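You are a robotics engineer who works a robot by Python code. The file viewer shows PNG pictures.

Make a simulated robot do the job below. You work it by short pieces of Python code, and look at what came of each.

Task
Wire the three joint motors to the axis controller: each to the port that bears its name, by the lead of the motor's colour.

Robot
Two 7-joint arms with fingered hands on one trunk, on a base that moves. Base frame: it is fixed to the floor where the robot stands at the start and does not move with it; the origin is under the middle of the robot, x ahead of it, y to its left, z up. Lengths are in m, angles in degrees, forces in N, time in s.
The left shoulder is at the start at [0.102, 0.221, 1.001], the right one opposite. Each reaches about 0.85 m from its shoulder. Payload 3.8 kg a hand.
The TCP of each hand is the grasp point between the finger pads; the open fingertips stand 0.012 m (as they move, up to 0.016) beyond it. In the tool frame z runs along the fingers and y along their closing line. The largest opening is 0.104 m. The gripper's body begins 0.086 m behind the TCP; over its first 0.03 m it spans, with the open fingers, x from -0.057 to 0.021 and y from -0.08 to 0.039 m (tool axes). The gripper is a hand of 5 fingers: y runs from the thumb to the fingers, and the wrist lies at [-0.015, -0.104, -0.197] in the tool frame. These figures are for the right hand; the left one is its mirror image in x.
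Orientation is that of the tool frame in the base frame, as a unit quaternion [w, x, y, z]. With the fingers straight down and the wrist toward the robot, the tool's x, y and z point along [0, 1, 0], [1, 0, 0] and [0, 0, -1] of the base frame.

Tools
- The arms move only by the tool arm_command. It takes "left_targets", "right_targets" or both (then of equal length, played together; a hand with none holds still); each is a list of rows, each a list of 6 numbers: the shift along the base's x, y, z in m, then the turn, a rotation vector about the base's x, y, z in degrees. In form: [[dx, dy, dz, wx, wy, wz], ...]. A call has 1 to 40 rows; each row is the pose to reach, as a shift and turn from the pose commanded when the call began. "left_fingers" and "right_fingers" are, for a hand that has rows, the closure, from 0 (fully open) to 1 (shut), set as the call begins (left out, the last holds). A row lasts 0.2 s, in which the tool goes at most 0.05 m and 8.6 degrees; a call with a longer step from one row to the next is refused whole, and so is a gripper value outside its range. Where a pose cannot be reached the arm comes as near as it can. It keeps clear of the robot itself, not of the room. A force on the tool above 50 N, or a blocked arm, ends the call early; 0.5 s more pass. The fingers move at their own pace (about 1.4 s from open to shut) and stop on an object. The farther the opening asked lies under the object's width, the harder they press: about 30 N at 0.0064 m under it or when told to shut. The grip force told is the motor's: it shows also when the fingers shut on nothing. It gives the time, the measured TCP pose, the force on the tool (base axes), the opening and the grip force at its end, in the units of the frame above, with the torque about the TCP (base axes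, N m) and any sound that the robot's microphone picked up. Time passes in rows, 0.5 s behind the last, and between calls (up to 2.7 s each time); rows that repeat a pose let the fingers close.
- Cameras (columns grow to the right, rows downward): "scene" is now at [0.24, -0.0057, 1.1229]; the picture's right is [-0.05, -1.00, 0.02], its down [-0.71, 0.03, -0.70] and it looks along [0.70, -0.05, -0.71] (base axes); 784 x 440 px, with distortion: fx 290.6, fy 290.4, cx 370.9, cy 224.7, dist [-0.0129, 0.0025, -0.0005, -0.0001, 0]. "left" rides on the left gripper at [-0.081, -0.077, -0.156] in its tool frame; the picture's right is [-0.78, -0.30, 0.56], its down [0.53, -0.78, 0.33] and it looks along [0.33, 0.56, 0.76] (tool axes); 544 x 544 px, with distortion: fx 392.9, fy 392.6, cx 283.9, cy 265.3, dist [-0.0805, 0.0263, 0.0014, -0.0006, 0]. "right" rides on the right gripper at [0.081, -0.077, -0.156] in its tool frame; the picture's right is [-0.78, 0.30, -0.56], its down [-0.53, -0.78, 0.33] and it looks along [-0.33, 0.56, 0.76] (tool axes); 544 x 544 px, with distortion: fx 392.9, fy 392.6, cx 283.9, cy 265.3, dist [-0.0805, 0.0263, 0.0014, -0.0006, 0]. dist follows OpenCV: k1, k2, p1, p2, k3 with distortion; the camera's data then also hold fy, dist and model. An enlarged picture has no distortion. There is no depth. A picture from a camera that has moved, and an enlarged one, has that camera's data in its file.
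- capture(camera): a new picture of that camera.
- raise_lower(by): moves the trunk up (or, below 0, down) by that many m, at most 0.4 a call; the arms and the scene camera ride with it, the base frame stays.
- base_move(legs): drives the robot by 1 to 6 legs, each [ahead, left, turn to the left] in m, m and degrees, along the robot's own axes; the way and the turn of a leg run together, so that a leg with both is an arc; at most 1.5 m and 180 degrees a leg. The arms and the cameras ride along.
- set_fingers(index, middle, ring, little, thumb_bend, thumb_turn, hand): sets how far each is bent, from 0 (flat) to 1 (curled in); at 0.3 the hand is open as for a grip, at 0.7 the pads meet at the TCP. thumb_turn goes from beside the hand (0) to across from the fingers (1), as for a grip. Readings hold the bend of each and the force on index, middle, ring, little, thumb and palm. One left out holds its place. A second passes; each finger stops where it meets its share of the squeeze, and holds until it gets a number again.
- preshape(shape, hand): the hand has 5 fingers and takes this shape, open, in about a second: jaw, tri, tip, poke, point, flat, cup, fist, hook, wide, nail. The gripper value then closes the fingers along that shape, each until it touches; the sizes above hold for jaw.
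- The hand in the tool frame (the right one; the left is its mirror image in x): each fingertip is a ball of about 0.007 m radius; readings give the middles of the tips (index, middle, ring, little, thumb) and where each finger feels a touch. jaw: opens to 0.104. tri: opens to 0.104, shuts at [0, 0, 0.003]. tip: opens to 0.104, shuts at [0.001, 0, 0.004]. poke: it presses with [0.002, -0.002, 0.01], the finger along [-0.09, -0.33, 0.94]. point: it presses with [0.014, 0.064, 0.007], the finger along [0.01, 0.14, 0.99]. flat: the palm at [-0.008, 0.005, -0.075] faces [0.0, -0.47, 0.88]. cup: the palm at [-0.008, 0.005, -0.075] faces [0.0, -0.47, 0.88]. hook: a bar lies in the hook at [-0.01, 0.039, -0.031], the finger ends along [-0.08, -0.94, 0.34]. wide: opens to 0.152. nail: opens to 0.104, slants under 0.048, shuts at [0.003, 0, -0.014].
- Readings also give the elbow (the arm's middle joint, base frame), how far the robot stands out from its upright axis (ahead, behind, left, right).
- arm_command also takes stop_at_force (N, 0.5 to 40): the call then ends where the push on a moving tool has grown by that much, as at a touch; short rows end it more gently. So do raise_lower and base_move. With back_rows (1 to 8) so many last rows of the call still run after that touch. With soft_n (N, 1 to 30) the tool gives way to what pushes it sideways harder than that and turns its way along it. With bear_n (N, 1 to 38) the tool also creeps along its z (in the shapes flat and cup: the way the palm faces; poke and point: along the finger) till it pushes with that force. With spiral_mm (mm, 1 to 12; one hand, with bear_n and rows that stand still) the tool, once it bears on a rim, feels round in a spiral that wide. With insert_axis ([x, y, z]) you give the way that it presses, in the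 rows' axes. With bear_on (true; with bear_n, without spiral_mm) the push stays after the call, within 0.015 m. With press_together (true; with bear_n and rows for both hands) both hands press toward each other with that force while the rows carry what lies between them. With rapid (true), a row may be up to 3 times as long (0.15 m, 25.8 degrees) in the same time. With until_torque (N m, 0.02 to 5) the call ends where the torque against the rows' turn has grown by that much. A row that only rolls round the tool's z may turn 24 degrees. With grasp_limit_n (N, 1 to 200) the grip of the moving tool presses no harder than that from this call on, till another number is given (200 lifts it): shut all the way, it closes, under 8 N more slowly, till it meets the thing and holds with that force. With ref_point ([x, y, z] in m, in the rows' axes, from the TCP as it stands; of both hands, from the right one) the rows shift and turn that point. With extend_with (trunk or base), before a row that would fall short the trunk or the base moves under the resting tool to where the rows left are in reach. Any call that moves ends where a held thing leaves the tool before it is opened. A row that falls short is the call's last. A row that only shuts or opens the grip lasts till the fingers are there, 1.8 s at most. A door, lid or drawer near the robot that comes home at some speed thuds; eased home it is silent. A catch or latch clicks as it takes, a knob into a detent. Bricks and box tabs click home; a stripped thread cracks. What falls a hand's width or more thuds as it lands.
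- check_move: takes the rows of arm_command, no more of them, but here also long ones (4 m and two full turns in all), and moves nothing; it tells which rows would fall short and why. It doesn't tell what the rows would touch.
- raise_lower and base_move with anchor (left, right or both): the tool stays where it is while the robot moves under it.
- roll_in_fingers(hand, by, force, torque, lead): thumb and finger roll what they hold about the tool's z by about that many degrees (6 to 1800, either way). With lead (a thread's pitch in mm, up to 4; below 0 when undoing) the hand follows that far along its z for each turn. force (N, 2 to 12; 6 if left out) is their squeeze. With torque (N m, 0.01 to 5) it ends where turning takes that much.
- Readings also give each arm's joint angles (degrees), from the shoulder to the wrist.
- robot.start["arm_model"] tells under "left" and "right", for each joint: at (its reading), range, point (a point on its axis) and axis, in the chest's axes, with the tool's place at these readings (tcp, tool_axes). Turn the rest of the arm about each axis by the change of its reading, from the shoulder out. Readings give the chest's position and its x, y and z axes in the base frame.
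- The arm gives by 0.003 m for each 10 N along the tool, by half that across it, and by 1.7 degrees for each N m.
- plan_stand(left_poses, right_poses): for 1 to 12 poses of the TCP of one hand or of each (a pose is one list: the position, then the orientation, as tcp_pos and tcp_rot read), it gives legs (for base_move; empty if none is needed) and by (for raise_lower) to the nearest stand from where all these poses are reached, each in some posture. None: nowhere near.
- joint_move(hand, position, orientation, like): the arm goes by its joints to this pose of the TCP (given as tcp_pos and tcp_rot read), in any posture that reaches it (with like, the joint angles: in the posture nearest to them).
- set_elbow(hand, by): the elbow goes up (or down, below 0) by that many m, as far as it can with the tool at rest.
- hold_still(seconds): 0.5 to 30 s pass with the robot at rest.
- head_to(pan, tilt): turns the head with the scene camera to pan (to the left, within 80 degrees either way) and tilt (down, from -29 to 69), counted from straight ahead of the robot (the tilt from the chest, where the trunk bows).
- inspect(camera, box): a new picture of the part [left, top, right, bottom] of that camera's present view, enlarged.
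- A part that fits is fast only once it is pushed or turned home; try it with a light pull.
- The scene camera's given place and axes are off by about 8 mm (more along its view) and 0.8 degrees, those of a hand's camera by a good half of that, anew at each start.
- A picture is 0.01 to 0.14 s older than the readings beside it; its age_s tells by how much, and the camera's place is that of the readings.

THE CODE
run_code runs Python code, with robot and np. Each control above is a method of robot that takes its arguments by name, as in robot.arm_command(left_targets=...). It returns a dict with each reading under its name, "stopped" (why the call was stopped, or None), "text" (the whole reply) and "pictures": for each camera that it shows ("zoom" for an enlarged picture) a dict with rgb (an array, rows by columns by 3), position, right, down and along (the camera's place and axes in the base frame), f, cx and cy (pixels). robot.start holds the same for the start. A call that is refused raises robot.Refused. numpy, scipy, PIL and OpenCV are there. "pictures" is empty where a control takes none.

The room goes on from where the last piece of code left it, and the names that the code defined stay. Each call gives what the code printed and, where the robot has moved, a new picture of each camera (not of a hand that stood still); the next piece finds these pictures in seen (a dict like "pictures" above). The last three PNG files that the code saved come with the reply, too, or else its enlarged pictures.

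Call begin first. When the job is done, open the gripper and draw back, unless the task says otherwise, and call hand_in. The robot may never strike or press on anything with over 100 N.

Request:
begin()

```text
The code runs in /workdir/runs/start0.
time: 0.0
left_tcp_pos: [0.5903, 0.076, 1.1334]
left_tcp_rot: [0.0, 0.707, 0.707, 0.0]
left_force: [-0.2, -0.4, 0.1]
left_wrist_torque: [0.0, 0.0, 0.01]
left_grip_width: 0.1036
left_grasp_force: 0.1
left_shape: jaw
left_bend: [0.3, 0.3, 0.3, 0.3, 0.3, 0.97]
left_finger forces: [0.0, 0.0, 0.0, 0.0, 0.0, 0.1]
left_fingertips: [[-0.0063, 0.0575, 0.0031], [0.011, 0.0591, 0.0041], [0.0285, 0.0597, 0.0001], [0.0427, 0.0561, -0.0192], [-0.0007, -0.0595, 0.0024]]
left_joint angles: [123.2, 17.2, -48.9, 77.3, 58.4, -115.2, 44.7]
left_elbow: [0.3742, 0.2867, 1.0899]
right_tcp_pos: [0.3775, -0.3229, 1.0742]
right_tcp_rot: [0.0, 0.707, 0.707, 0.0]
right_force: [0.0, 0.2, 0.4]
right_wrist_torque: [-0.04, 0.02, -0.01]
right_grip_width: 0.1039
right_grasp_force: 0.1
right_shape: jaw
right_bend: [0.3, 0.3, 0.3, 0.3, 0.3, 0.97]
right_finger forces: [0.0, 0.0, 0.0, 0.0, 0.0, 0.0]
right_fingertips: [[0.0061, 0.0583, 0.0025], [-0.0105, 0.0589, 0.0035], [-0.0275, 0.0584, -0.0008], [-0.0432, 0.0575, -0.0192], [0.0003, -0.059, 0.0013]]
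right_joint angles: [65.2, 105.4, 5.5, 124.8, 111.1, -93.2, 34.9]
right_elbow: [0.0655, -0.5002, 1.0757]
trunk travel left (down, up): [-0.1, 0.356]
robot x, y, heading: [0.0019, 0.0026, 0.0]
stands out: [0.666, 0.316, 0.365, 0.577]
chest position: [0.0646, -0.0001, 1.0135]
chest axes: [[0.9459, 0.0, -0.3246], [0.0, 1.0, 0.0001], [0.3246, -0.0001, 0.9459]]
head pan, tilt: [-3.2, 26.7]
at 0 s; pictures: scene, right, left
```

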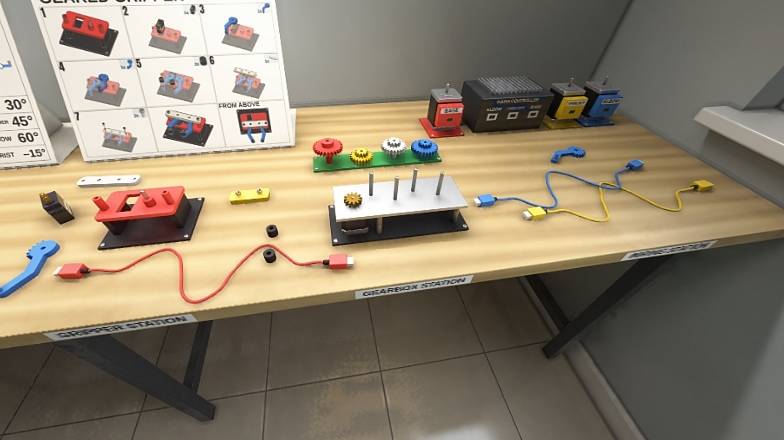

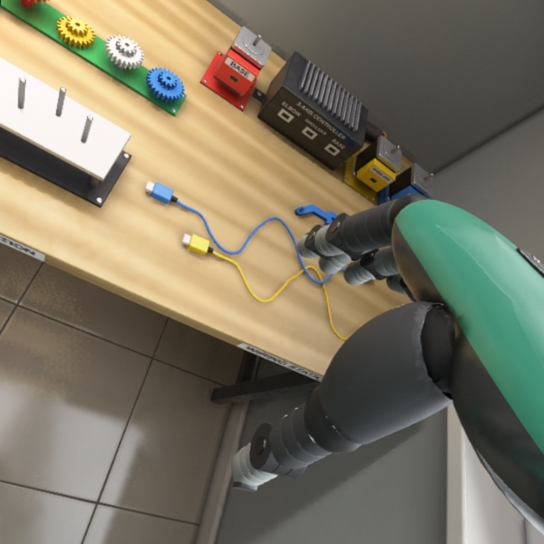

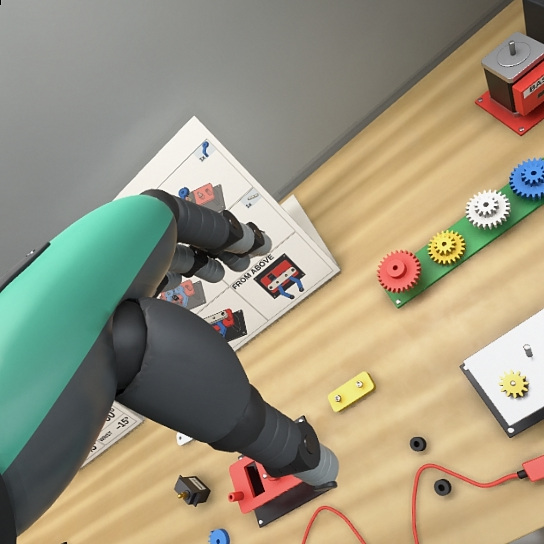

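```python
print(robot.start.keys())
for k,v in robot.start['pictures'].items():
    print(k,{a:(b if a!='rgb' else b.shape) for a,b in v.items()})
print(robot.start['arm_model'])
r=robot.inspect(camera='scene',box=[410,60,640,160]);print(r['text'])
r=robot.inspect(camera='scene',box=[460,130,730,260])
r=robot.inspect(camera='scene',box=[40,220,380,320])
```

```text
dict_keys(['stopped', 'text', 'time', 'left_tcp_pos', 'left_tcp_rot', 'left_force', 'left_wrist_torque', 'left_grip_width', 'left_grasp_force', 'left_shape', 'left_bend', 'left_finger forces', 'left_fingertips', 'left_joint angles', 'left_elbow', 'right_tcp_pos', 'right_tcp_rot', 'right_force', 'right_wrist_torque', 'right_grip_width', 'right_grasp_force', 'right_shape', 'right_bend', 'right_finger forces', 'right_fingertips', 'right_joint angles', 'right_elbow', 'trunk travel left (down, up)', 'robot x, y, heading', 'stands out', 'chest position', 'chest axes', 'head pan, tilt', 'pictures', 'arm_model'])
scene {'position': array([ 0.24  , -0.0057,  1.1229]), 'right': array([-0.0525, -0.9985,  0.0179]), 'down': array([-0.714 ,  0.025 , -0.6997]), 'along': array([ 0.6981, -0.0495, -0.7143]), 'f': 290.6, 'cx': 370.9, 'cy': 224.7, 'fy': 290.4, 'dist': array([-0.0129,  0.0025, -0.0005, -0.0001,  0.    ]), 'model': 'radial', 'age_s': 0.047, 'rgb': (440, 784, 3)}
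right {'position': array([ 0.2995, -0.2407,  1.2303]), 'right': array([ 0.2964, -0.776 ,  0.5568]), 'down': array([-0.777 , -0.5349, -0.3318]), 'along': array([ 0.5553, -0.3343, -0.7615]), 'f': 392.9, 'cx': 283.9, 'cy': 265.3, 'fy': 392.6, 'dist': array([-0.0805,  0.0263,  0.0014, -0.0006,  0.    ]), 'model': 'radial', 'age_s': 0.044, 'rgb': (544, 544, 3)}
left {'position': array([ 0.5122, -0.0059,  1.2873]), 'right': array([-0.2969, -0.7764, -0.5559]), 'down': array([-0.7764,  0.5352, -0.3329]), 'along': array([ 0.556 ,  0.3327, -0.7617]), 'f': 392.9, 'cx': 283.9, 'cy': 265.3, 'fy': 392.6, 'dist': array([-0.0805,  0.0263,  0.0014, -0.0006,  0.    ]), 'model': 'radial', 'age_s': 0.031, 'rgb': (544, 544, 3)}
{'left': {'at': [123.16, 17.23, -48.93, 77.27, 58.35, -115.17, 44.74], 'range': [[-66.0, 170.0], [-23.0, 147.0], [-147.0, 147.0], [2.0, 144.0], [-164.0, 164.0], [-115.0, 115.0], [-172.0, 172.0]], 'point': [[0.0396, 0.1522, 0.0002], [0.0396, 0.2212, 0.0002], [0.1097, 0.2471, 0.0459], [0.268, 0.2864, 0.1727], [0.293, 0.2328, 0.2643], [0.2947, 0.0907, 0.4362], [0.3402, 0.0907, 0.4054]], 'axis': [[0.0, -1.0, 0.0001], [-0.5472, 0.0001, 0.837], [-0.7994, -0.2962, -0.5226], [0.5754, -0.6276, -0.5245], [-0.0077, 0.6371, -0.7708], [-0.3943, -0.7103, -0.5831], [-0.8284, 0.0001, 0.5601]], 'slides': [False, False, False, False, False, False, False], 'tcp': [0.4575, 0.0757, 0.2835], 'tool_axes': [[0.0001, 1.0, 0.0], [0.9459, -0.0001, 0.3245], [0.3245, 0.0, -0.9459]]}, 'right': {'at': [65.16, 105.45, 5.52, 124.76, 111.09, -93.23, 34.86], 'range': [[-66.0, 170.0], [-23.0, 147.0], [-147.0, 147.0], [2.0, 144.0], [-164.0, 164.0], [-115.0, 115.0], [-172.0, 172.0]], 'point': [[0.0396, -0.152, 0.0002], [0.0396, -0.221, 0.0002], [0.0184, -0.3055, 0.01], [-0.0211, -0.5017, 0.0607], [0.0219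, -0.4648, 0.1539], [0.1138, -0.3376, 0.3123], [0.1593, -0.3376, 0.2815]], 'axis': [[0.0, -1.0, 0.0001], [-0.4198, -0.0001, -0.9076], [-0.2418, -0.9639, 0.1119], [-0.9111, 0.2652, 0.3155], [0.4121, 0.5706, 0.7103], [0.3201, -0.8206, 0.4735], [0.8285, 0.0, -0.56]], 'slides': [False, False, False, False, False, False, False], 'tcp': [0.2766, -0.3226, 0.1597], 'tool_axes': [[0.0, 1.0, 0.0], [0.9458, 0.0, 0.3247], [0.3247, 0.0, -0.9458]]}}
3.36 times; it has an f, cx and cy of its own
at 0 s; pictures: 002_zoom.png, 003_zoom.png, 004_zoom.png
```

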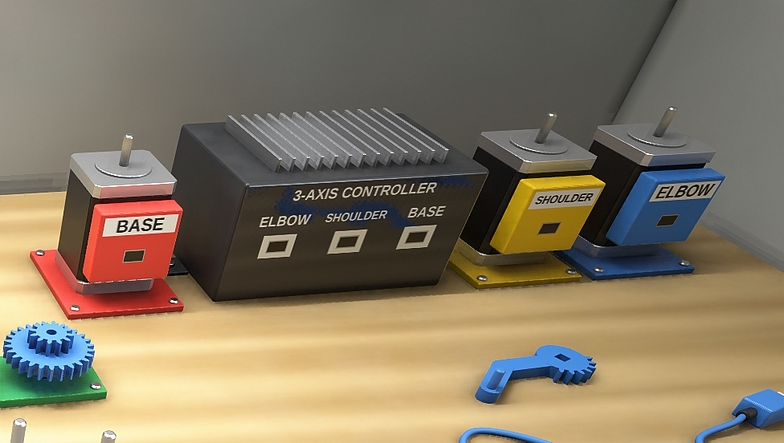

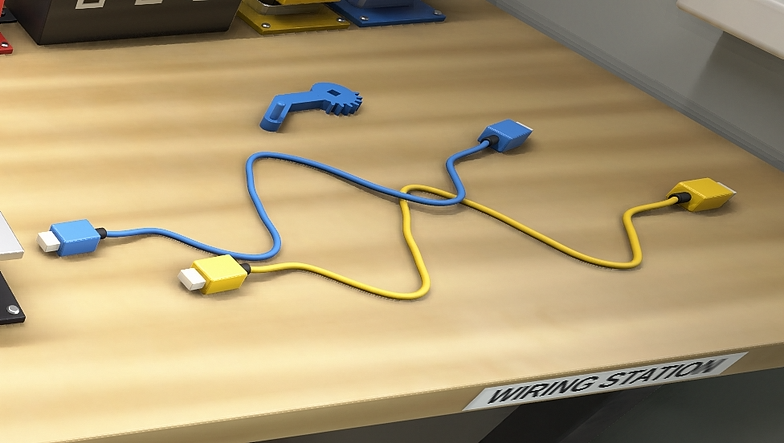

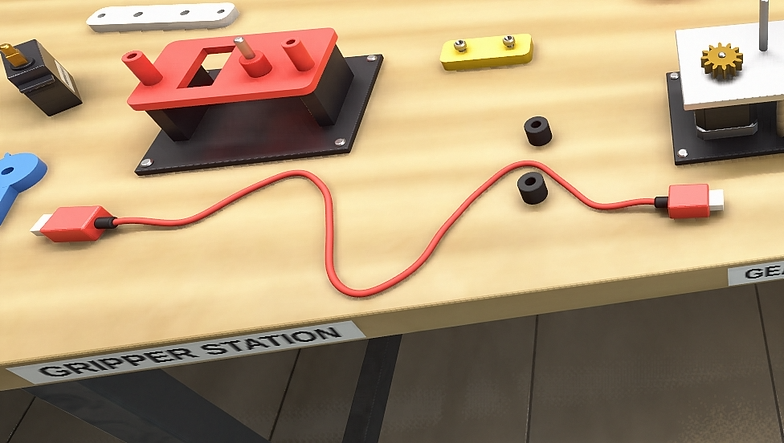

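```python
import cv2, time
from scipy.spatial.transform import Rotation as Rot
from PIL import Image, ImageDraw
np.set_printoptions(precision=4,suppress=True,linewidth=160)
def Kof(p):
    return np.array([[p['f'],0,p['cx']],[0,p.get('fy',p['f']) or p['f'],p['cy']],[0,0,1.]])
def Dof(p):
    d=p.get('dist')
    return np.zeros(5) if d is None else np.array(d,float)
def Rof(p): return np.array([p['right'],p['down'],p['along']],float).T
def ray(p,uv):
    x=cv2.undistortPointsIter(np.array([[uv]],float),Kof(p),Dof(p),None,None,(3,50,1e-9))[0,0]
    d=Rof(p)@np.array([x[0],x[1],1.]);return np.array(p['position'],float),d/np.linalg.norm(d)
def proj(p,X):
    X=np.atleast_2d(X)
    Xc=(X-np.array(p['position']))@Rof(p)
    uv,_=cv2.projectPoints(Xc,np.zeros(3),np.zeros(3),Kof(p),Dof(p));return uv[:,0,:].squeeze()
def onz(p,uv,z):
    o,d=ray(p,uv);return o+d*(z-o[2])/d[2]
def onplane(p,uv,P,n):
    o,d=ray(p,uv);n=np.array(n,float);return o+d*((np.array(P)-o)@n)/(d@n)
def tri(*obs):
    A=np.zeros((3,3));b=np.zeros(3);rs=[]
    for p,uv in obs:
        o,d=ray(p,uv);M=np.eye(3)-np.outer(d,d);A+=M;b+=M@o;rs.append((o,M))
    X=np.linalg.solve(A,b);return X,[round(float(np.linalg.norm(M@(X-o))),4) for o,M in rs]
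S0=robot.start['pictures']
s,r,l=S0['scene'],S0['right'],S0['left']
print('blue plug',tri((s,(486,201)),(r,(162,193))))
print('yellow plug',tri((s,(536,213)),(r,(199,244))))
print('blue gear',tri((s,(424,144)),(r,(167,81)),(l,(533,174))))
print('yellow plate',tri((s,(250,195)),(l,(351,391))))
print('blk',tri((s,(271,229)),(l,(418,443))))
print('port E',tri((s,(491,133)),(r,(288,116))))
print('port E',tri((s,(491,117)),(r,(288,116))))
print('port S',tri((s,(512,116)),(r,(310,133))))
print('port B',tri((s,(533,115)),(r,(333,150))))
print('screw',tri((s,(463,227)),(r,(100,201))))
```

```text
blue plug (array([ 0.6089, -0.2343,  0.7917]), [0.0045, 0.0045])
yellow plug (array([ 0.574 , -0.3082,  0.7935]), [0.0046, 0.0046])
blue gear (array([ 0.7626, -0.1488,  0.8115]), [0.0064, 0.0067, 0.0033])
yellow plate (array([0.6423, 0.1816, 0.7935]), [0.0025, 0.0025])
blk (array([0.5533, 0.1276, 0.7986]), [0.0024, 0.0024])
port E (array([ 0.8958, -0.3408,  0.7814]), [0.0109, 0.0109])
port E (array([ 0.8733, -0.3284,  0.817 ]), [0.0061, 0.0061])
port S (array([ 0.8699, -0.3758,  0.8213]), [0.0056, 0.0056])
port B (array([ 0.8742, -0.4281,  0.8219]), [0.0053, 0.0053])
screw (array([ 0.5546, -0.1806,  0.7839]), [0.0051, 0.0051])
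at 0 s; pictures: none, as the robot has not moved
```

```python
def ortho(p,z,xr,yr,res,name,grid=0.05):
    xs=np.arange(xr[1],xr[0],-res);ys=np.arange(yr[1],yr[0],-res)
    Y,X=np.meshgrid(ys,xs)
    P=np.stack([X,Y,np.full_like(X,z)],-1).reshape(-1,3)
    Xc=(P-np.array(p['position']))@Rof(p)
    k=Dof(p);x=Xc[:,0]/Xc[:,2];y=Xc[:,1]/Xc[:,2];r2=x*x+y*y
    f=1+k[0]*r2+k[1]*r2*r2+k[4]*r2**3
    xd=x*f+2*k[2]*x*y+k[3]*(r2+2*x*x);yd=y*f+k[2]*(r2+2*y*y)+2*k[3]*x*y
    K=Kof(p);u=xd*K[0,0]+K[0,2];v=yd*K[1,1]+K[1,2]
    u[(Xc[:,2]<=0)|(r2>4)]=-10
    im=cv2.remap(np.ascontiguousarray(p['rgb']),u.reshape(X.shape).astype('f4'),v.reshape(X.shape).astype('f4'),cv2.INTER_CUBIC)
    I=Image.fromarray(im);d=ImageDraw.Draw(I,'RGBA')
    if grid:
        for gx in np.arange(np.ceil(xr[0]/grid)*grid,xr[1],grid):
            vv=(xr[1]-gx)/res;d.line([(0,vv),(I.width,vv)],fill=(0,0,0,60));d.text((2,vv),'%.2f'%gx,fill=(255,0,255,255))
        for gy in np.arange(np.ceil(yr[0]/grid)*grid,yr[1],grid):
            uu=(yr[1]-gy)/res;d.line([(uu,0),(uu,I.height)],fill=(0,0,0,60));d.text((uu,2),'%.2f'%gy,fill=(255,0,255,255))
    if name: I.save(name)
    return I
ortho(s,0.785,(0.35,1.1),(-0.95,0.55),0.001,'o.png');
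```

```text
at 0 s; pictures: o.png
```

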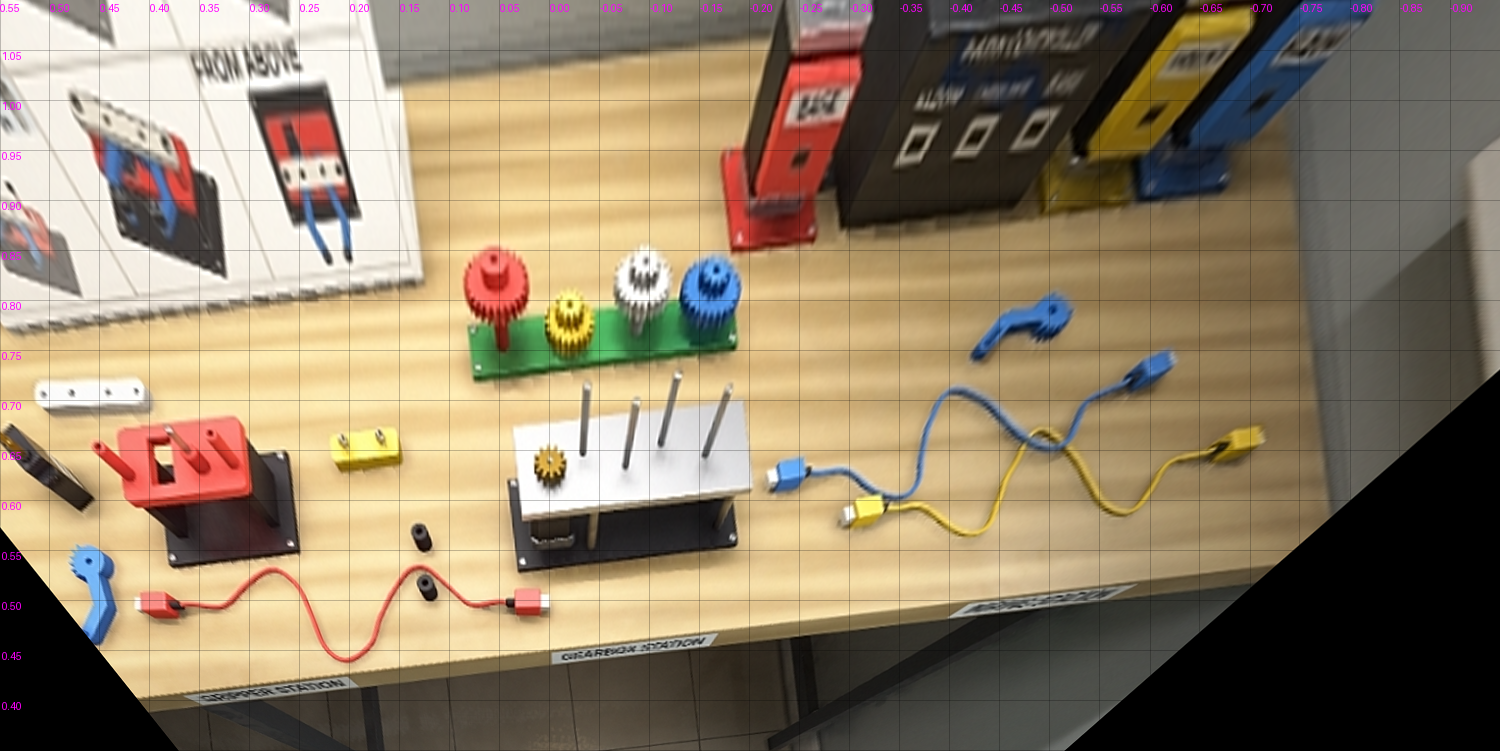

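```python
def save(p,name,scale=1):
    I=Image.fromarray(p['rgb'])
    if scale!=1: I=I.resize((int(I.width*scale),int(I.height*scale)),Image.LANCZOS)
    I.save(name)
r=robot.head_to(pan=-55,tilt=30); pR=r['pictures']['scene']; save(pR,'a.png'); print(r['text'])
r=robot.head_to(pan=-10,tilt=65); pD=r['pictures']['scene']; save(pD,'b.png')
r=robot.head_to(pan=45,tilt=30); pL=r['pictures']['scene']; save(pL,'c.png')
r=robot.head_to(pan=-25,tilt=15); pW=r['pictures']['scene']
```

```text
Traceback (most recent call last):
  File "code4", line 6, in <module>
    r=robot.head_to(pan=-55,tilt=30); pR=r['pictures']['scene']; save(pR,'a.png'); print(r['text'])
                                         ~~~~~~~~~~~~~^^^^^^^^^
KeyError: 'scene'
at 2 s; pictures: scene
```

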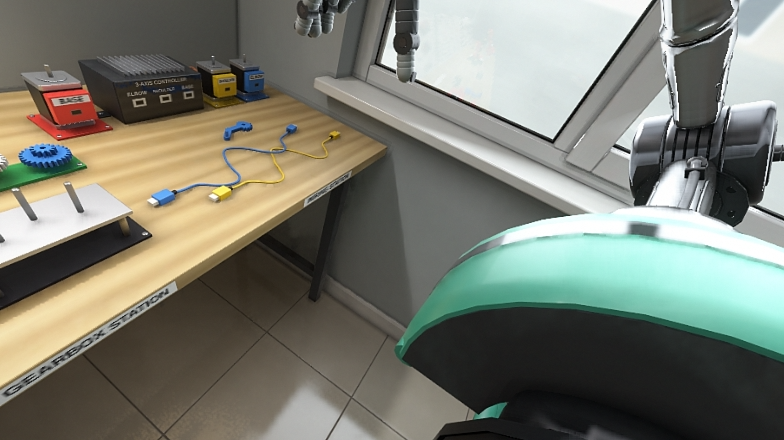

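```python
print(r['text'])
def cap(c):
    q=robot.capture(camera=c)['pictures']; return q[c] if c in q else list(q.values())[0]
def zoom(c,box):
    return robot.inspect(camera=c,box=[int(round(b)) for b in box])['pictures']['zoom']
pR=cap('scene')
r=robot.head_to(pan=-10,tilt=65); pD=cap('scene'); save(pD,'b.png')
r=robot.head_to(pan=45,tilt=30); pL=cap('scene'); save(pL,'c.png')
r=robot.head_to(pan=-25,tilt=15); pW=cap('scene')
```

```text
time: 1.6
left_tcp_pos: [0.5903, 0.076, 1.1335]
left_tcp_rot: [0.0, 0.707, 0.707, 0.0]
left_force: [0.4, -0.2, 0.4]
left_wrist_torque: [0.01, 0.02, 0.06]
left_grip_width: 0.1036
left_grasp_force: 0.0
left_shape: jaw
left_bend: [0.3, 0.3, 0.3, 0.3, 0.3, 0.97]
left_finger forces: [0.0, 0.1, 0.0, 0.0, 0.0, 0.0]
left_fingertips: [[-0.0063, 0.0575, 0.0031], [0.011, 0.0591, 0.0041], [0.0285, 0.0597, 0.0001], [0.0427, 0.0561, -0.0192], [-0.0007, -0.0595, 0.0024]]
left_joint angles: [123.2, 17.2, -48.9, 77.3, 58.4, -115.2, 44.7]
left_elbow: [0.3742, 0.2867, 1.0899]
right_tcp_pos: [0.3775, -0.3229, 1.0742]
right_tcp_rot: [0.0, 0.707, 0.707, 0.0]
right_force: [-0.3, -0.4, 0.1]
right_wrist_torque: [0.01, 0.04, 0.0]
right_grip_width: 0.1039
right_grasp_force: 0.2
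right_shape: jaw
right_bend: [0.3, 0.3, 0.3, 0.3, 0.3, 0.97]
right_finger forces: [0.0, 0.0, 0.0, 0.1, 0.1, 0.1]
right_fingertips: [[0.0061, 0.0583, 0.0025], [-0.0105, 0.0589, 0.0035], [-0.0275, 0.0584, -0.0008], [-0.0432, 0.0575, -0.0192], [0.0003, -0.059, 0.0013]]
right_joint angles: [65.2, 105.4, 5.5, 124.8, 111.1, -93.2, 34.9]
right_elbow: [0.0655, -0.5002, 1.0757]
trunk travel left (down, up): [-0.1, 0.356]
robot x, y, heading: [0.0019, 0.0026, 0.0]
stands out: [0.665, 0.316, 0.365, 0.577]
chest position: [0.0645, -0.0001, 1.0135]
chest axes: [[0.9459, 0.0, -0.3245], [0.0, 1.0, 0.0001], [0.3245, -0.0001, 0.9459]]
head pan, tilt: [-55.0, 30.1]
at 7 s; pictures: scene, b.png, c.png
```

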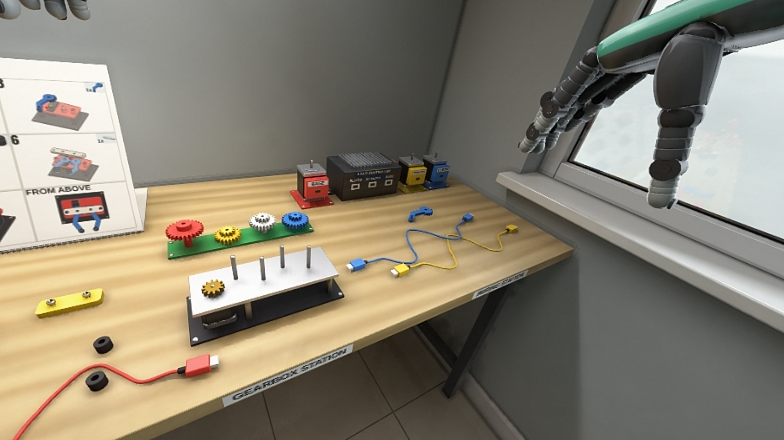

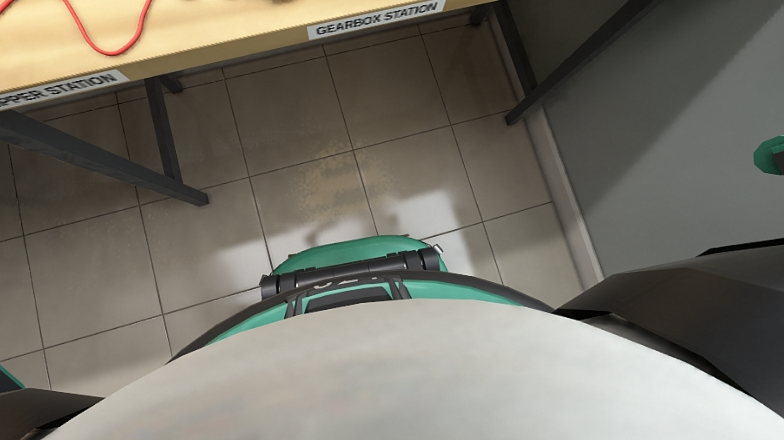

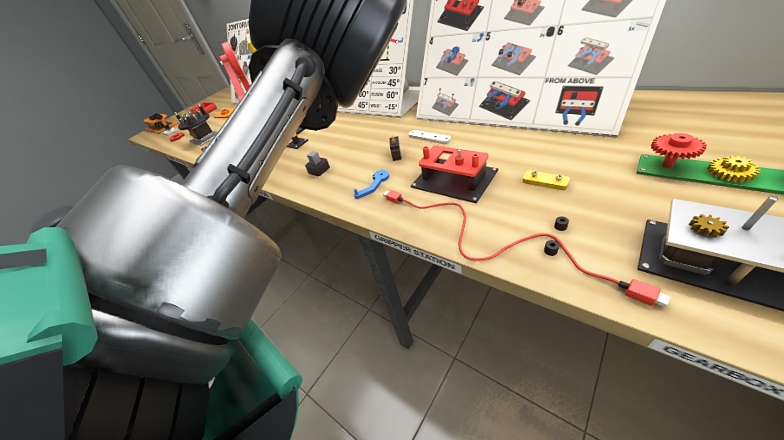

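```python
print('leg L',onz(pD,(203,204),0),'leg R',onz(pD,(510,123),0))
print('wall foot',onz(pD,(527,160),0),onz(pD,(583,285),0))
print('base front',onz(pD,(365,236),0.25),onz(pD,(365,236),0.4),onz(pD,(365,236),0.6), pD['position'])
print('sill corner',tri((pR,(315,80)),(pW,(497,176)),(s,(700,110))))
for uv in [(315,80),(450,143),(590,212)]: print(onz(pR,uv,0.90))
print('table corner',onz(pR,(387,148),0.785),onz(pW,(573,249),0.785))
for sh in ['tri','tip','nail']:
    r=robot.preshape(shape=sh,hand='right'); print(sh,r['right_fingertips'],r['right_bend'],r['right_grip_width'])
    r=robot.arm_command(right_targets=[[0]*6]*5,right_fingers=0.8); print(sh,r['right_fingertips'],r['right_bend'],r['right_grip_width'])
    a=cap('scene');b=cap('right')
    im=np.zeros((544,784+544,3),np.uint8);im[:440,:784]=a['rgb'];im[:,784:]=b['rgb'];Image.fromarray(im).save(sh+'.png')
```

```text
leg L [0.4706 0.504  0.    ] leg R [ 0.6139 -0.7157  0.    ]
wall foot [ 0.4529 -0.7507  0.    ] [-0.0646 -0.86    0.    ]
base front [ 0.2418 -0.0516  0.25  ] [ 0.2318 -0.0443  0.4   ] [ 0.2186 -0.0347  0.6   ] [ 0.1867 -0.0115  1.0803]
sill corner (array([ 0.8003, -0.7413,  0.8669]), [0.002, 0.0023, 0.0043])
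[ 0.7206 -0.6555  0.9   ]
[ 0.3595 -0.7155  0.9   ]
[ 0.0488 -0.7517  0.9   ]
table corner [ 0.5285 -0.7679  0.785 ] [ 0.5375 -0.7813  0.785 ]
tri [[0.0081, 0.058, 0.003], [-0.0088, 0.0596, 0.0046], [-0.0261, -0.0073, -0.0501], [-0.0371, -0.0085, -0.0561], [0.0003, -0.059, 0.0013]] [0.31, 0.3, 0.92, 0.92, 0.3, 0.97] 0.1019
tri [[0.0088, 0.0178, 0.0044], [-0.0094, 0.0167, 0.0039], [-0.0251, -0.0068, -0.056], [-0.0365, -0.0088, -0.0621], [0.0005, -0.018, 0.0025]] [0.61, 0.62, 0.95, 0.96, 0.62, 1.0] 0.0202
tip [[0.0018, 0.0547, 0.0044], [-0.0098, -0.0042, -0.0445], [-0.0251, -0.0068, -0.056], [-0.0365, -0.0088, -0.0621], [0.0003, -0.0596, 0.0024]] [0.32, 0.91, 0.95, 0.96, 0.34, 0.98] 0.0944
tip [[-0.0006, 0.0172, 0.0034], [-0.0085, -0.0035, -0.0468], [-0.0246, -0.0066, -0.0553], [-0.0362, -0.0076, -0.0623], [-0.0001, -0.0173, 0.0034]] [0.61, 0.93, 0.95, 0.96, 0.62, 1.0] 0.0191
nail [[-0.0004, 0.0564, 0.0024], [-0.0085, -0.0035, -0.0468], [-0.0246, -0.0066, -0.0553], [-0.0362, -0.0076, -0.0623], [-0.0003, -0.0579, 0.0024]] [0.31, 0.93, 0.95, 0.96, 0.34, 0.98] 0.096
nail [[0.0025, 0.0181, -0.0139], [-0.0089, -0.0042, -0.0468], [-0.0246, -0.0066, -0.0553], [-0.0362, -0.0076, -0.0623], [0.0038, -0.0181, -0.0155]] [0.72, 0.93, 0.95, 0.96, 0.5, 1.0] 0.0211
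at 17 s; pictures: scene, right, tri.png, tip.png, nail.png
```

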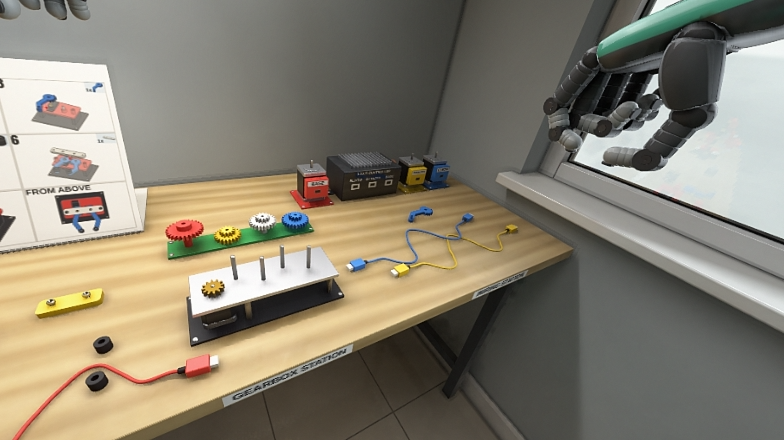

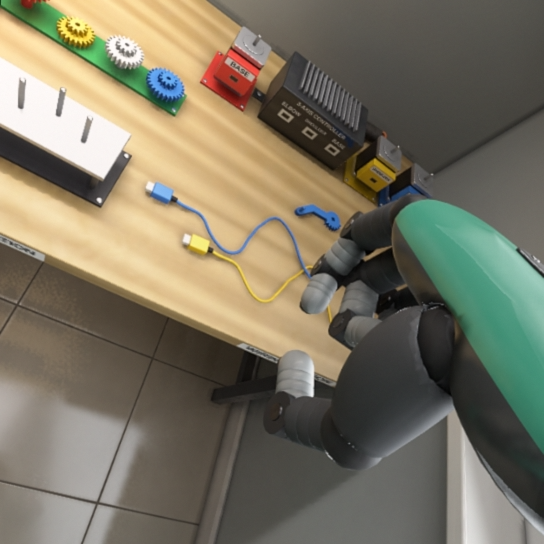

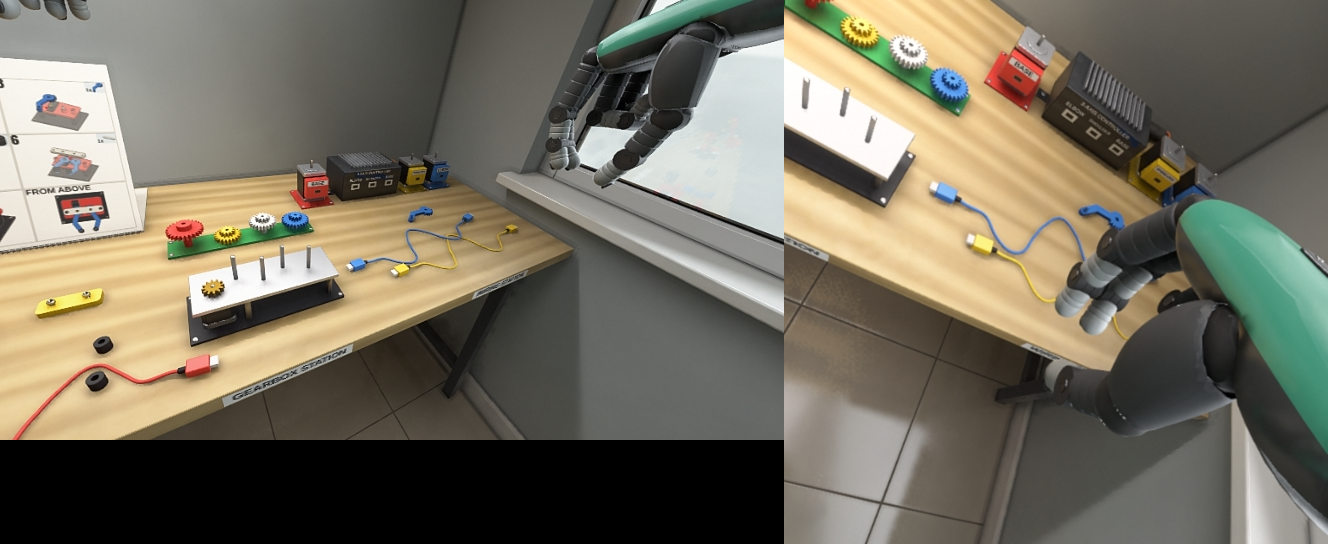

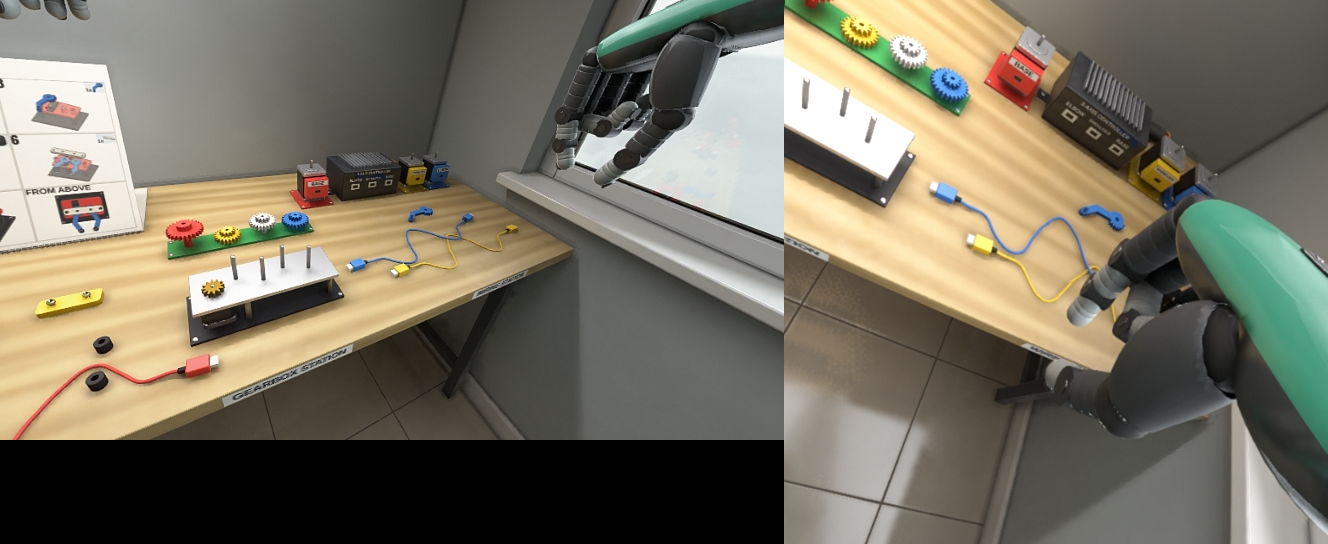

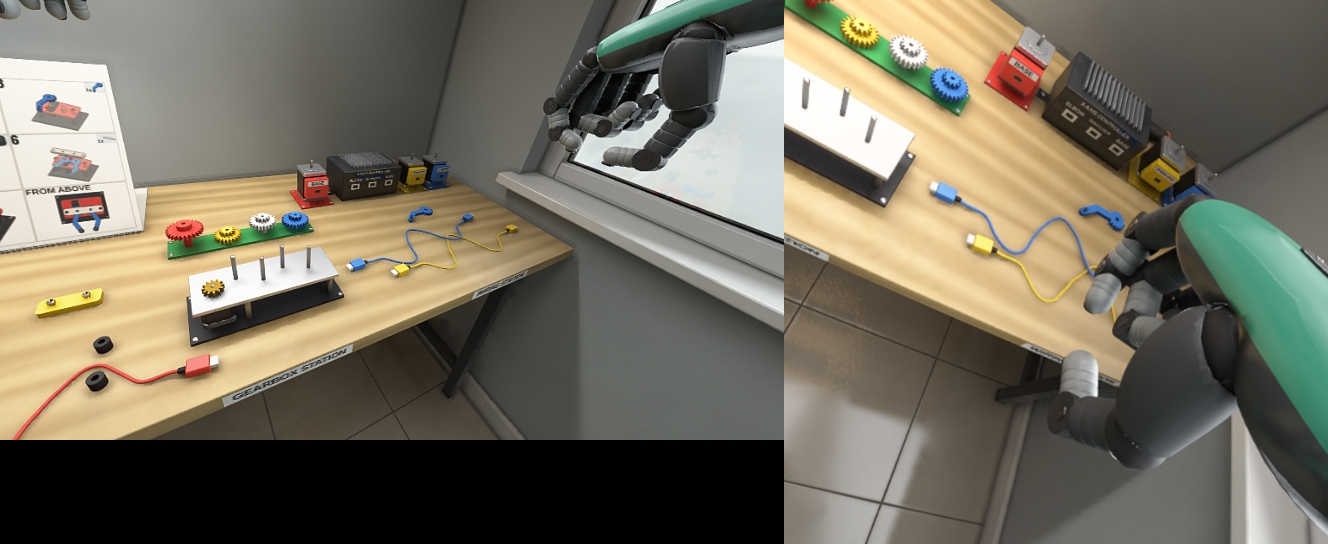

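```python
AM=robot.start['arm_model']
def q2R(q): return Rot.from_quat([q[1],q[2],q[3],q[0]]).as_matrix()
def R2q(R):
    q=Rot.from_matrix(R).as_quat();return [float(q[3]),float(q[0]),float(q[1]),float(q[2])]
def fk(hand,q,chest=None):
    m=AM[hand];R=np.eye(3);t=np.zeros(3);pts=[];axs=[]
    for i in range(7):
        a=np.array(m['axis'][i]);a=a/np.linalg.norm(a);p=np.array(m['point'][i])
        pts.append(R@p+t);axs.append(R@a)
        Ri=Rot.from_rotvec(a*np.radians(q[i]-m['at'][i])).as_matrix()
        t=R@(p-Ri@p)+t;R=R@Ri
    P=R@np.array(m['tcp'])+t;Rt=R@np.array(m['tool_axes']).T
    pts=np.array(pts);axs=np.array(axs)
    if chest is not None:
        c,C=chest;return C@P+c,C@Rt,pts@C.T+c,axs@C.T
    return P,Rt,pts,axs
def chest_of(r): return np.array(r['chest position']),np.array(r['chest axes']).T
r=robot.preshape(shape='tri',hand='right')
print(fk('right',r['right_joint angles'],chest_of(r))[:3])
for by in [0.1,0.1]:
    r=robot.raise_lower(by=by)
    for k in ['stopped','chest position','chest axes','trunk travel left (down, up)','stands out','right_tcp_pos','left_tcp_pos','right_joint angles']: print(k,r[k])
```

```text
(array([ 0.378 , -0.3224,  1.0747]), array([[-0.0007,  1.    ,  0.0006],
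       [ 1.    ,  0.0007,  0.001 ],
       [ 0.001 ,  0.0006, -1.    ]]), array([[ 0.102 , -0.1521,  1.0008],
       [ 0.102 , -0.2211,  1.0008],
       [ 0.0852, -0.3056,  1.0169],
       [ 0.0644, -0.5019,  1.0775],
       [ 0.1353, -0.4649,  1.1517],
       [ 0.2735, -0.3376,  1.2718],
       [ 0.3065, -0.3376,  1.2279]]))
stopped None
chest position [0.0194, -0.0002, 1.1266]
chest axes [[0.9852, 0.0, -0.1714], [0.0, 1.0, 0.0], [0.1714, 0.0, 0.9852]]
trunk travel left (down, up) [-0.2, 0.256]
stands out [0.666, 0.316, 0.326, 0.576]
right_tcp_pos [0.3793, -0.323, 1.1739]
left_tcp_pos [0.5905, 0.0759, 1.2305]
right_joint angles [40.5, 105.6, 12.7, 122.6, 106.4, -87.0, 34.7]
stopped None
chest position [-0.0106, -0.0003, 1.2302]
chest axes [[0.9978, 0.0, -0.0656], [0.0, 1.0, 0.0003], [0.0656, -0.0003, 0.9978]]
trunk travel left (down, up) [-0.3, 0.156]
stands out [0.667, 0.316, 0.29, 0.572]
right_tcp_pos [0.3795, -0.3229, 1.2743]
left_tcp_pos [0.5925, 0.0755, 1.3308]
right_joint angles [24.9, 108.7, 16.5, 119.7, 105.6, -80.8, 33.8]
at 22 s; pictures: scene, right, left
```

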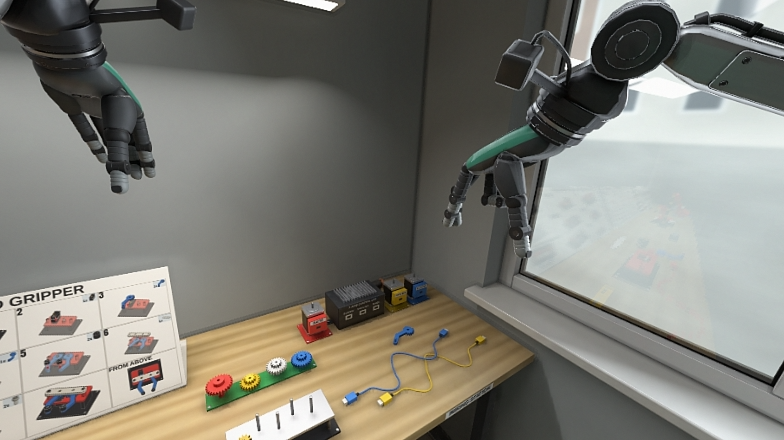

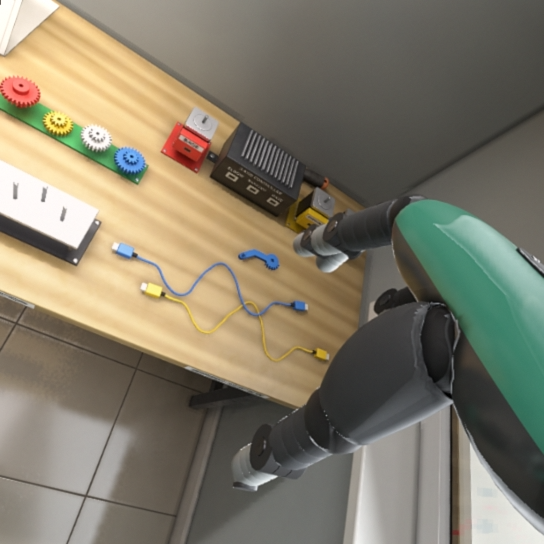

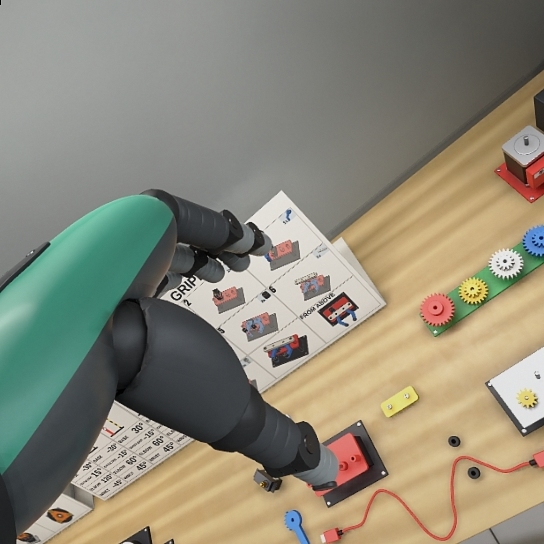

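```python
from scipy.optimize import least_squares
TH=np.radians(6.8)
def Rz(a): return Rot.from_euler('z',a,degrees=True).as_matrix()
def T2B(u,v,z): return Rz(6.8)@np.array([u,v,z])
def B2T(p): return Rz(-6.8)@np.array(p)
def grip_R(hand,head,tilt):
    # head: base heading of plug's tip; index side toward the tip; tilt: fingers lean toward the tip
    f=np.array([np.cos(np.radians(head)),np.sin(np.radians(head)),0]);up=np.array([0,0,1.]);t=np.radians(tilt)
    z=-up*np.cos(t)+f*np.sin(t);x=f*np.cos(t)+up*np.sin(t)
    if hand=='left':x=-x
    return np.array([x,np.cross(z,x),z]).T
def ik(hand,P,R,chest,q0,iters=60):
    rg=np.array(AM[hand]['range']);q=np.clip(np.array(q0,float),rg[:,0],rg[:,1])
    for it in range(iters):
        p,Rt,pts,axs=fk(hand,q,chest)
        e=np.r_[P-p,0.2*Rot.from_matrix(R@Rt.T).as_rotvec()]
        if np.linalg.norm(e)<2e-4:break
        J=np.r_[np.cross(axs,p-pts).T,0.2*axs.T]
        act=np.ones(7)
        for _ in range(2):
            Ja=J*act;dq=Ja.T@np.linalg.solve(Ja@Ja.T+1e-4*np.eye(6),e)
            act=act*~(((q<=rg[:,0]+1e-6)&(dq<0))|((q>=rg[:,1]-1e-6)&(dq>0)))
        dq=np.degrees(dq);dq*=min(1,20/max(1e-9,abs(dq).max()))
        q=np.clip(q+dq,rg[:,0],rg[:,1])
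    return q,np.linalg.norm(e),pts
rng=np.random.default_rng(0)
def iks(hand,P,R,chest,n=25):
    rg=np.array(AM[hand]['range']);out=[]
    for i in range(n):
        q,e,pts=ik(hand,P,R,chest,rg[:,0]+(rg[:,1]-rg[:,0])*(0.15+0.7*rng.random(7)),40)
        if e<1e-3: out.append((min((q-rg[:,0]).min(),(rg[:,1]-q).min()),q,pts))
    out.sort(key=lambda a:-a[0]);return out
def chest_at(u,v,hd,lvl):
    c,p={0:([0.0646,0,1.0135],18.94),1:([0.0194,0,1.1266],9.87),2:([-0.0106,0,1.2302],3.76)}[lvl]
    Rb=Rz(hd+6.8);return T2B(u,v,0)+Rb@np.array(c),Rb@Rot.from_euler('y',p,degrees=True).as_matrix()
tl=25
poses={'pBL':(T2B(0.575,-0.305,0.795),grip_R('right',100,tl)),'pYL':(T2B(0.535,-0.376,0.795),grip_R('right',105,tl)),
'pBR':(T2B(0.645,-0.671,0.795),grip_R('right',-65,tl)),'pYR':(T2B(0.565,-0.75,0.795),grip_R('right',-78,tl)),
'mR':(T2B(0.81,-0.325,0.82),grip_R('right',6.8,tl)),'cS':(T2B(0.81,-0.48,0.82),grip_R('right',6.8,tl)),'mB':(T2B(0.81,-0.735,0.82),grip_R('right',6.8,tl))}
t0=time.time()
for st in [(0.13,-0.2,0,1),(0.2,-0.25,0,2)]:
    print(st)
    for k,(P,R) in poses.items():
        o=iks('right',P,R,chest_at(*st),12)
        print(k,len(o),[(round(a[0]),np.round(a[1]).astype(int).tolist(),np.round(B2T(a[2][3]),2).tolist()) for a in o[:2]])
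print(time.time()-t0)
```

```text
(0.13, -0.2, 0, 1)
pBL 9 [(16, [2, 1, -3, 128, 21, -81, 13], [0.18, -0.42, 0.83]), (16, [28, 58, -42, 128, -144, 53, -116], [0.26, -0.66, 0.96])]
pYL 9 [(12, [65, 85, -86, 132, -134, 29, -114], [0.24, -0.71, 1.09]), (12, [-6, 15, 9, 132, 41, -80, 8], [0.14, -0.5, 0.84])]
pBR 8 [(10, [63, -13, 50, 62, -88, -99, 130], [0.43, -0.38, 0.96]), (10, [58, -8, 39, 62, -78, -105, 131], [0.42, -0.4, 0.94])]
pYR 8 [(14, [99, -9, 116, 69, 34, 70, -37], [0.48, -0.4, 1.1]), (13, [60, -6, 55, 69, 94, 102, -52], [0.42, -0.42, 0.94])]
mR 9 [(22, [91, 9, -98, 56, -133, 93, -30], [0.48, -0.44, 1.07]), (21, [91, 9, -100, 56, 49, -92, 151], [0.48, -0.44, 1.07])]
cS 9 [(24, [50, 3, -12, 70, -31, -91, 102], [0.4, -0.43, 0.91]), (22, [50, 6, -16, 70, -26, -93, 104], [0.4, -0.44, 0.92])]
mB 10 [(38, [57, 15, 17, 54, -30, -68, 78], [0.41, -0.5, 0.95]), (28, [62, 5, 36, 54, -46, -62, 70], [0.43, -0.47, 0.96])]
(0.2, -0.25, 0, 2)
pBL 8 [(24, [-1, 36, -35, 120, 15, -50, 53], [0.23, -0.63, 0.98]), (24, [9, 44, -47, 120, 13, -47, 66], [0.27, -0.66, 1.01])]
pYL 8 [(19, [-5, 60, -36, 125, 23, -35, 59], [0.23, -0.71, 1.06]), (19, [57, 70, -104, 125, 0, -30, 104], [0.33, -0.74, 1.15])]
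pBR 12 [(10, [38, -13, 35, 65, 110, 101, -38], [0.41, -0.42, 1.0]), (10, [38, -13, 35, 65, -70, -101, 142], [0.41, -0.42, 1.0])]
pYR 12 [(15, [67, 58, -97, 73, -108, 100, 24], [0.39, -0.7, 1.14]), (13, [35, -9, 46, 73, -70, -102, 139], [0.4, -0.45, 0.99])]
mR 8 [(9, [45, -14, -31, 46, -33, -90, 131], [0.43, -0.39, 1.03]), (7, [43, -16, -25, 46, 140, 89, -51], [0.43, -0.38, 1.03])]
cS 8 [(26, [77, 25, -105, 68, -138, 82, -22], [0.49, -0.57, 1.14]), (23, [75, 26, -102, 68, -141, 84, -23], [0.49, -0.57, 1.13])]
mB 10 [(46, [39, 38, -32, 62, 5, -69, 114], [0.39, -0.64, 1.05]), (44, [55, 48, -66, 62, 24, -66, 128], [0.4, -0.67, 1.1])]
4.22772216796875
at 22 s; pictures: none, as the robot has not moved
```

```python
ST={}
def upd(r):
    ST.update({k:v for k,v in r.items() if k not in('pictures','text')});return r
def pose(h): return np.array(ST[h+'_tcp_pos']),q2R(ST[h+'_tcp_rot'])
def show(r,h='right'):
    upd(r)
    extra=[ln for ln in r['text'].split('\n') if not any(ln.startswith(k) for k in ('left_','right_','time','trunk','robot x','stands','chest','head pan'))]
    print('t',r['time'],'stop',r['stopped'],'|',h,'pos',r[h+'_tcp_pos'],'F',r[h+'_force'],'T',r[h+'_wrist_torque'],'w',r[h+'_grip_width'],'gf',r[h+'_grasp_force'],'ff',r[h+'_finger forces'],'q',np.round(r[h+'_joint angles']).astype(int).tolist(),extra)
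    return r
upd(r)
Rd=q2R([0,0.7071,0.7071,0])
for h,P in (('right',[0.40,-0.24,1.08]),('left',[0.36,0.27,1.08])):
    o=iks(h,np.array(P),Rd,chest_of(ST),20)
    for a in o[:6]: print(h,round(a[0]),np.round(a[1]),a[2][3])
```

```text
right 5 [  33.   68.  -14.  139. -121.   92. -130.] [ 0.1094 -0.4897  1.1405]
right 5 [ -5. 111.  16. 139.  75. -59.  65.] [ 0.0736 -0.4917  1.3328]
right 5 [  81.   83.  -66.  139. -113.   78. -123.] [ 0.0913 -0.5081  1.2257]
right 5 [  3. 141.   2. 139.  84. -31.  72.] [ 0.0619 -0.4028  1.456 ]
right 5 [-30.  99.  43. 139.  70. -70.  61.] [ 0.0832 -0.5066  1.2704]
right 5 [110.  84. -95. 139.  68. -75.  59.] [ 0.0883 -0.5084  1.2416]
at 22 s; pictures: none, as the robot has not moved
```

```python
for h,P,q0 in (('right',[0.46,-0.22,1.0],[10,30,-20,120,10,-50,40]),('left',[0.42,0.27,1.0],[10,30,-20,120,10,-50,40])):
    q,e,pts=ik(h,np.array(P),Rd,chest_of(ST),q0);print(h,q,e,pts[3])
    o=iks(h,np.array(P),Rd,chest_of(ST),20)
    for a in o[:6]: print(h,round(a[0]),np.round(a[1]),a[2][3])
print(ST['left_joint angles'])
```

```text
right [ 24.1295  41.757  -15.9698 127.6006  32.4415 -94.5493  34.8031] 4.593926133876532e-06 [ 0.1333 -0.4096  1.0283]
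right 16 [ 26.  46. -19. 128.  35. -92.  38.] [ 0.1342 -0.4257  1.0454]
right 16 [ 28.  50. -22. 128.  38. -90.  41.] [ 0.1351 -0.4379  1.0606]
right 16 [ 34.  57. -29. 128.  42. -86.  47.] [ 0.1372 -0.4577  1.0916]
right 16 [-34. 127.  25. 128.  60. -44.  82.] [ 0.1626 -0.4477  1.3582]
right 16 [ 71.  71. -71. 128.  51. -72.  60.] [ 0.145  -0.488   1.1888]
right 16 [  74.   71.  -75.  128. -129.   71. -119.] [ 0.1455 -0.4886  1.1946]
left [  8.0625  53.5294  -0.778  134.6642  42.0663 -87.7699  34.8596] 1.234590910821204e-05 [0.0714 0.4556 1.0567]
left 9 [-17. 106.  11. 135.  58. -51.  66.] [0.0875 0.4996 1.2988]
left 9 [-21. 102.  16. 135.  57. -54.  64.] [0.0843 0.5045 1.2796]
left 9 [  9.  36.   4. 135.  32. -98.  22.] [0.0788 0.3938 0.9959]
left 9 [ 12.  73. -10. 135.  50. -75.  47.] [0.0711 0.4987 1.1427]
left 9 [  9.  62.  -4. 135.  46. -83.  40.] [0.0703 0.4768 1.0901]
left 9 [  8.  50.   0. 135.  40. -90.  33.] [0.0724 0.4451 1.0434]
[98.0, 1.5, -28.2, 61.3, 26.5, -112.9, 25.8]
at 22 s; pictures: none, as the robot has not moved
```

```python
show(robot.joint_move(hand='right',position=[0.46,-0.22,1.02],orientation=R2q(Rd),like=[24,42,-16,128,32,-94,35]))
show(robot.joint_move(hand='left',position=[0.42,0.27,1.02],orientation=R2q(Rd),like=[8,45,0,134,38,-92,30]),'left')
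r=upd(robot.head_to(pan=0,tilt=69));print(ST['stands out'],ST['chest position'])
```

```text
t 24.5 stop None | right pos [0.4604, -0.2197, 1.0176] F [0.0, 0.2, -0.1] T [0.0, -0.01, -0.03] w 0.1029 gf 0.1 ff [0.0, 0.0, 0.0, 0.0, 0.1, 0.0] q [35, 54, -26, 128, 43, -90, 45] []
t 27.7 stop None | left pos [0.419, 0.2693, 1.0199] F [-0.6, 0.5, 1.0] T [-0.03, 0.02, -0.01] w 0.1036 gf 0.0 ff [0.0, 0.0, 0.0, 0.0, 0.0, 0.0] q [12, 46, 2, 135, 41, -96, 30] []
[0.536, 0.316, 0.512, 0.53] [-0.0108, -0.0006, 1.2293]
at 29 s; pictures: scene, right, left
```

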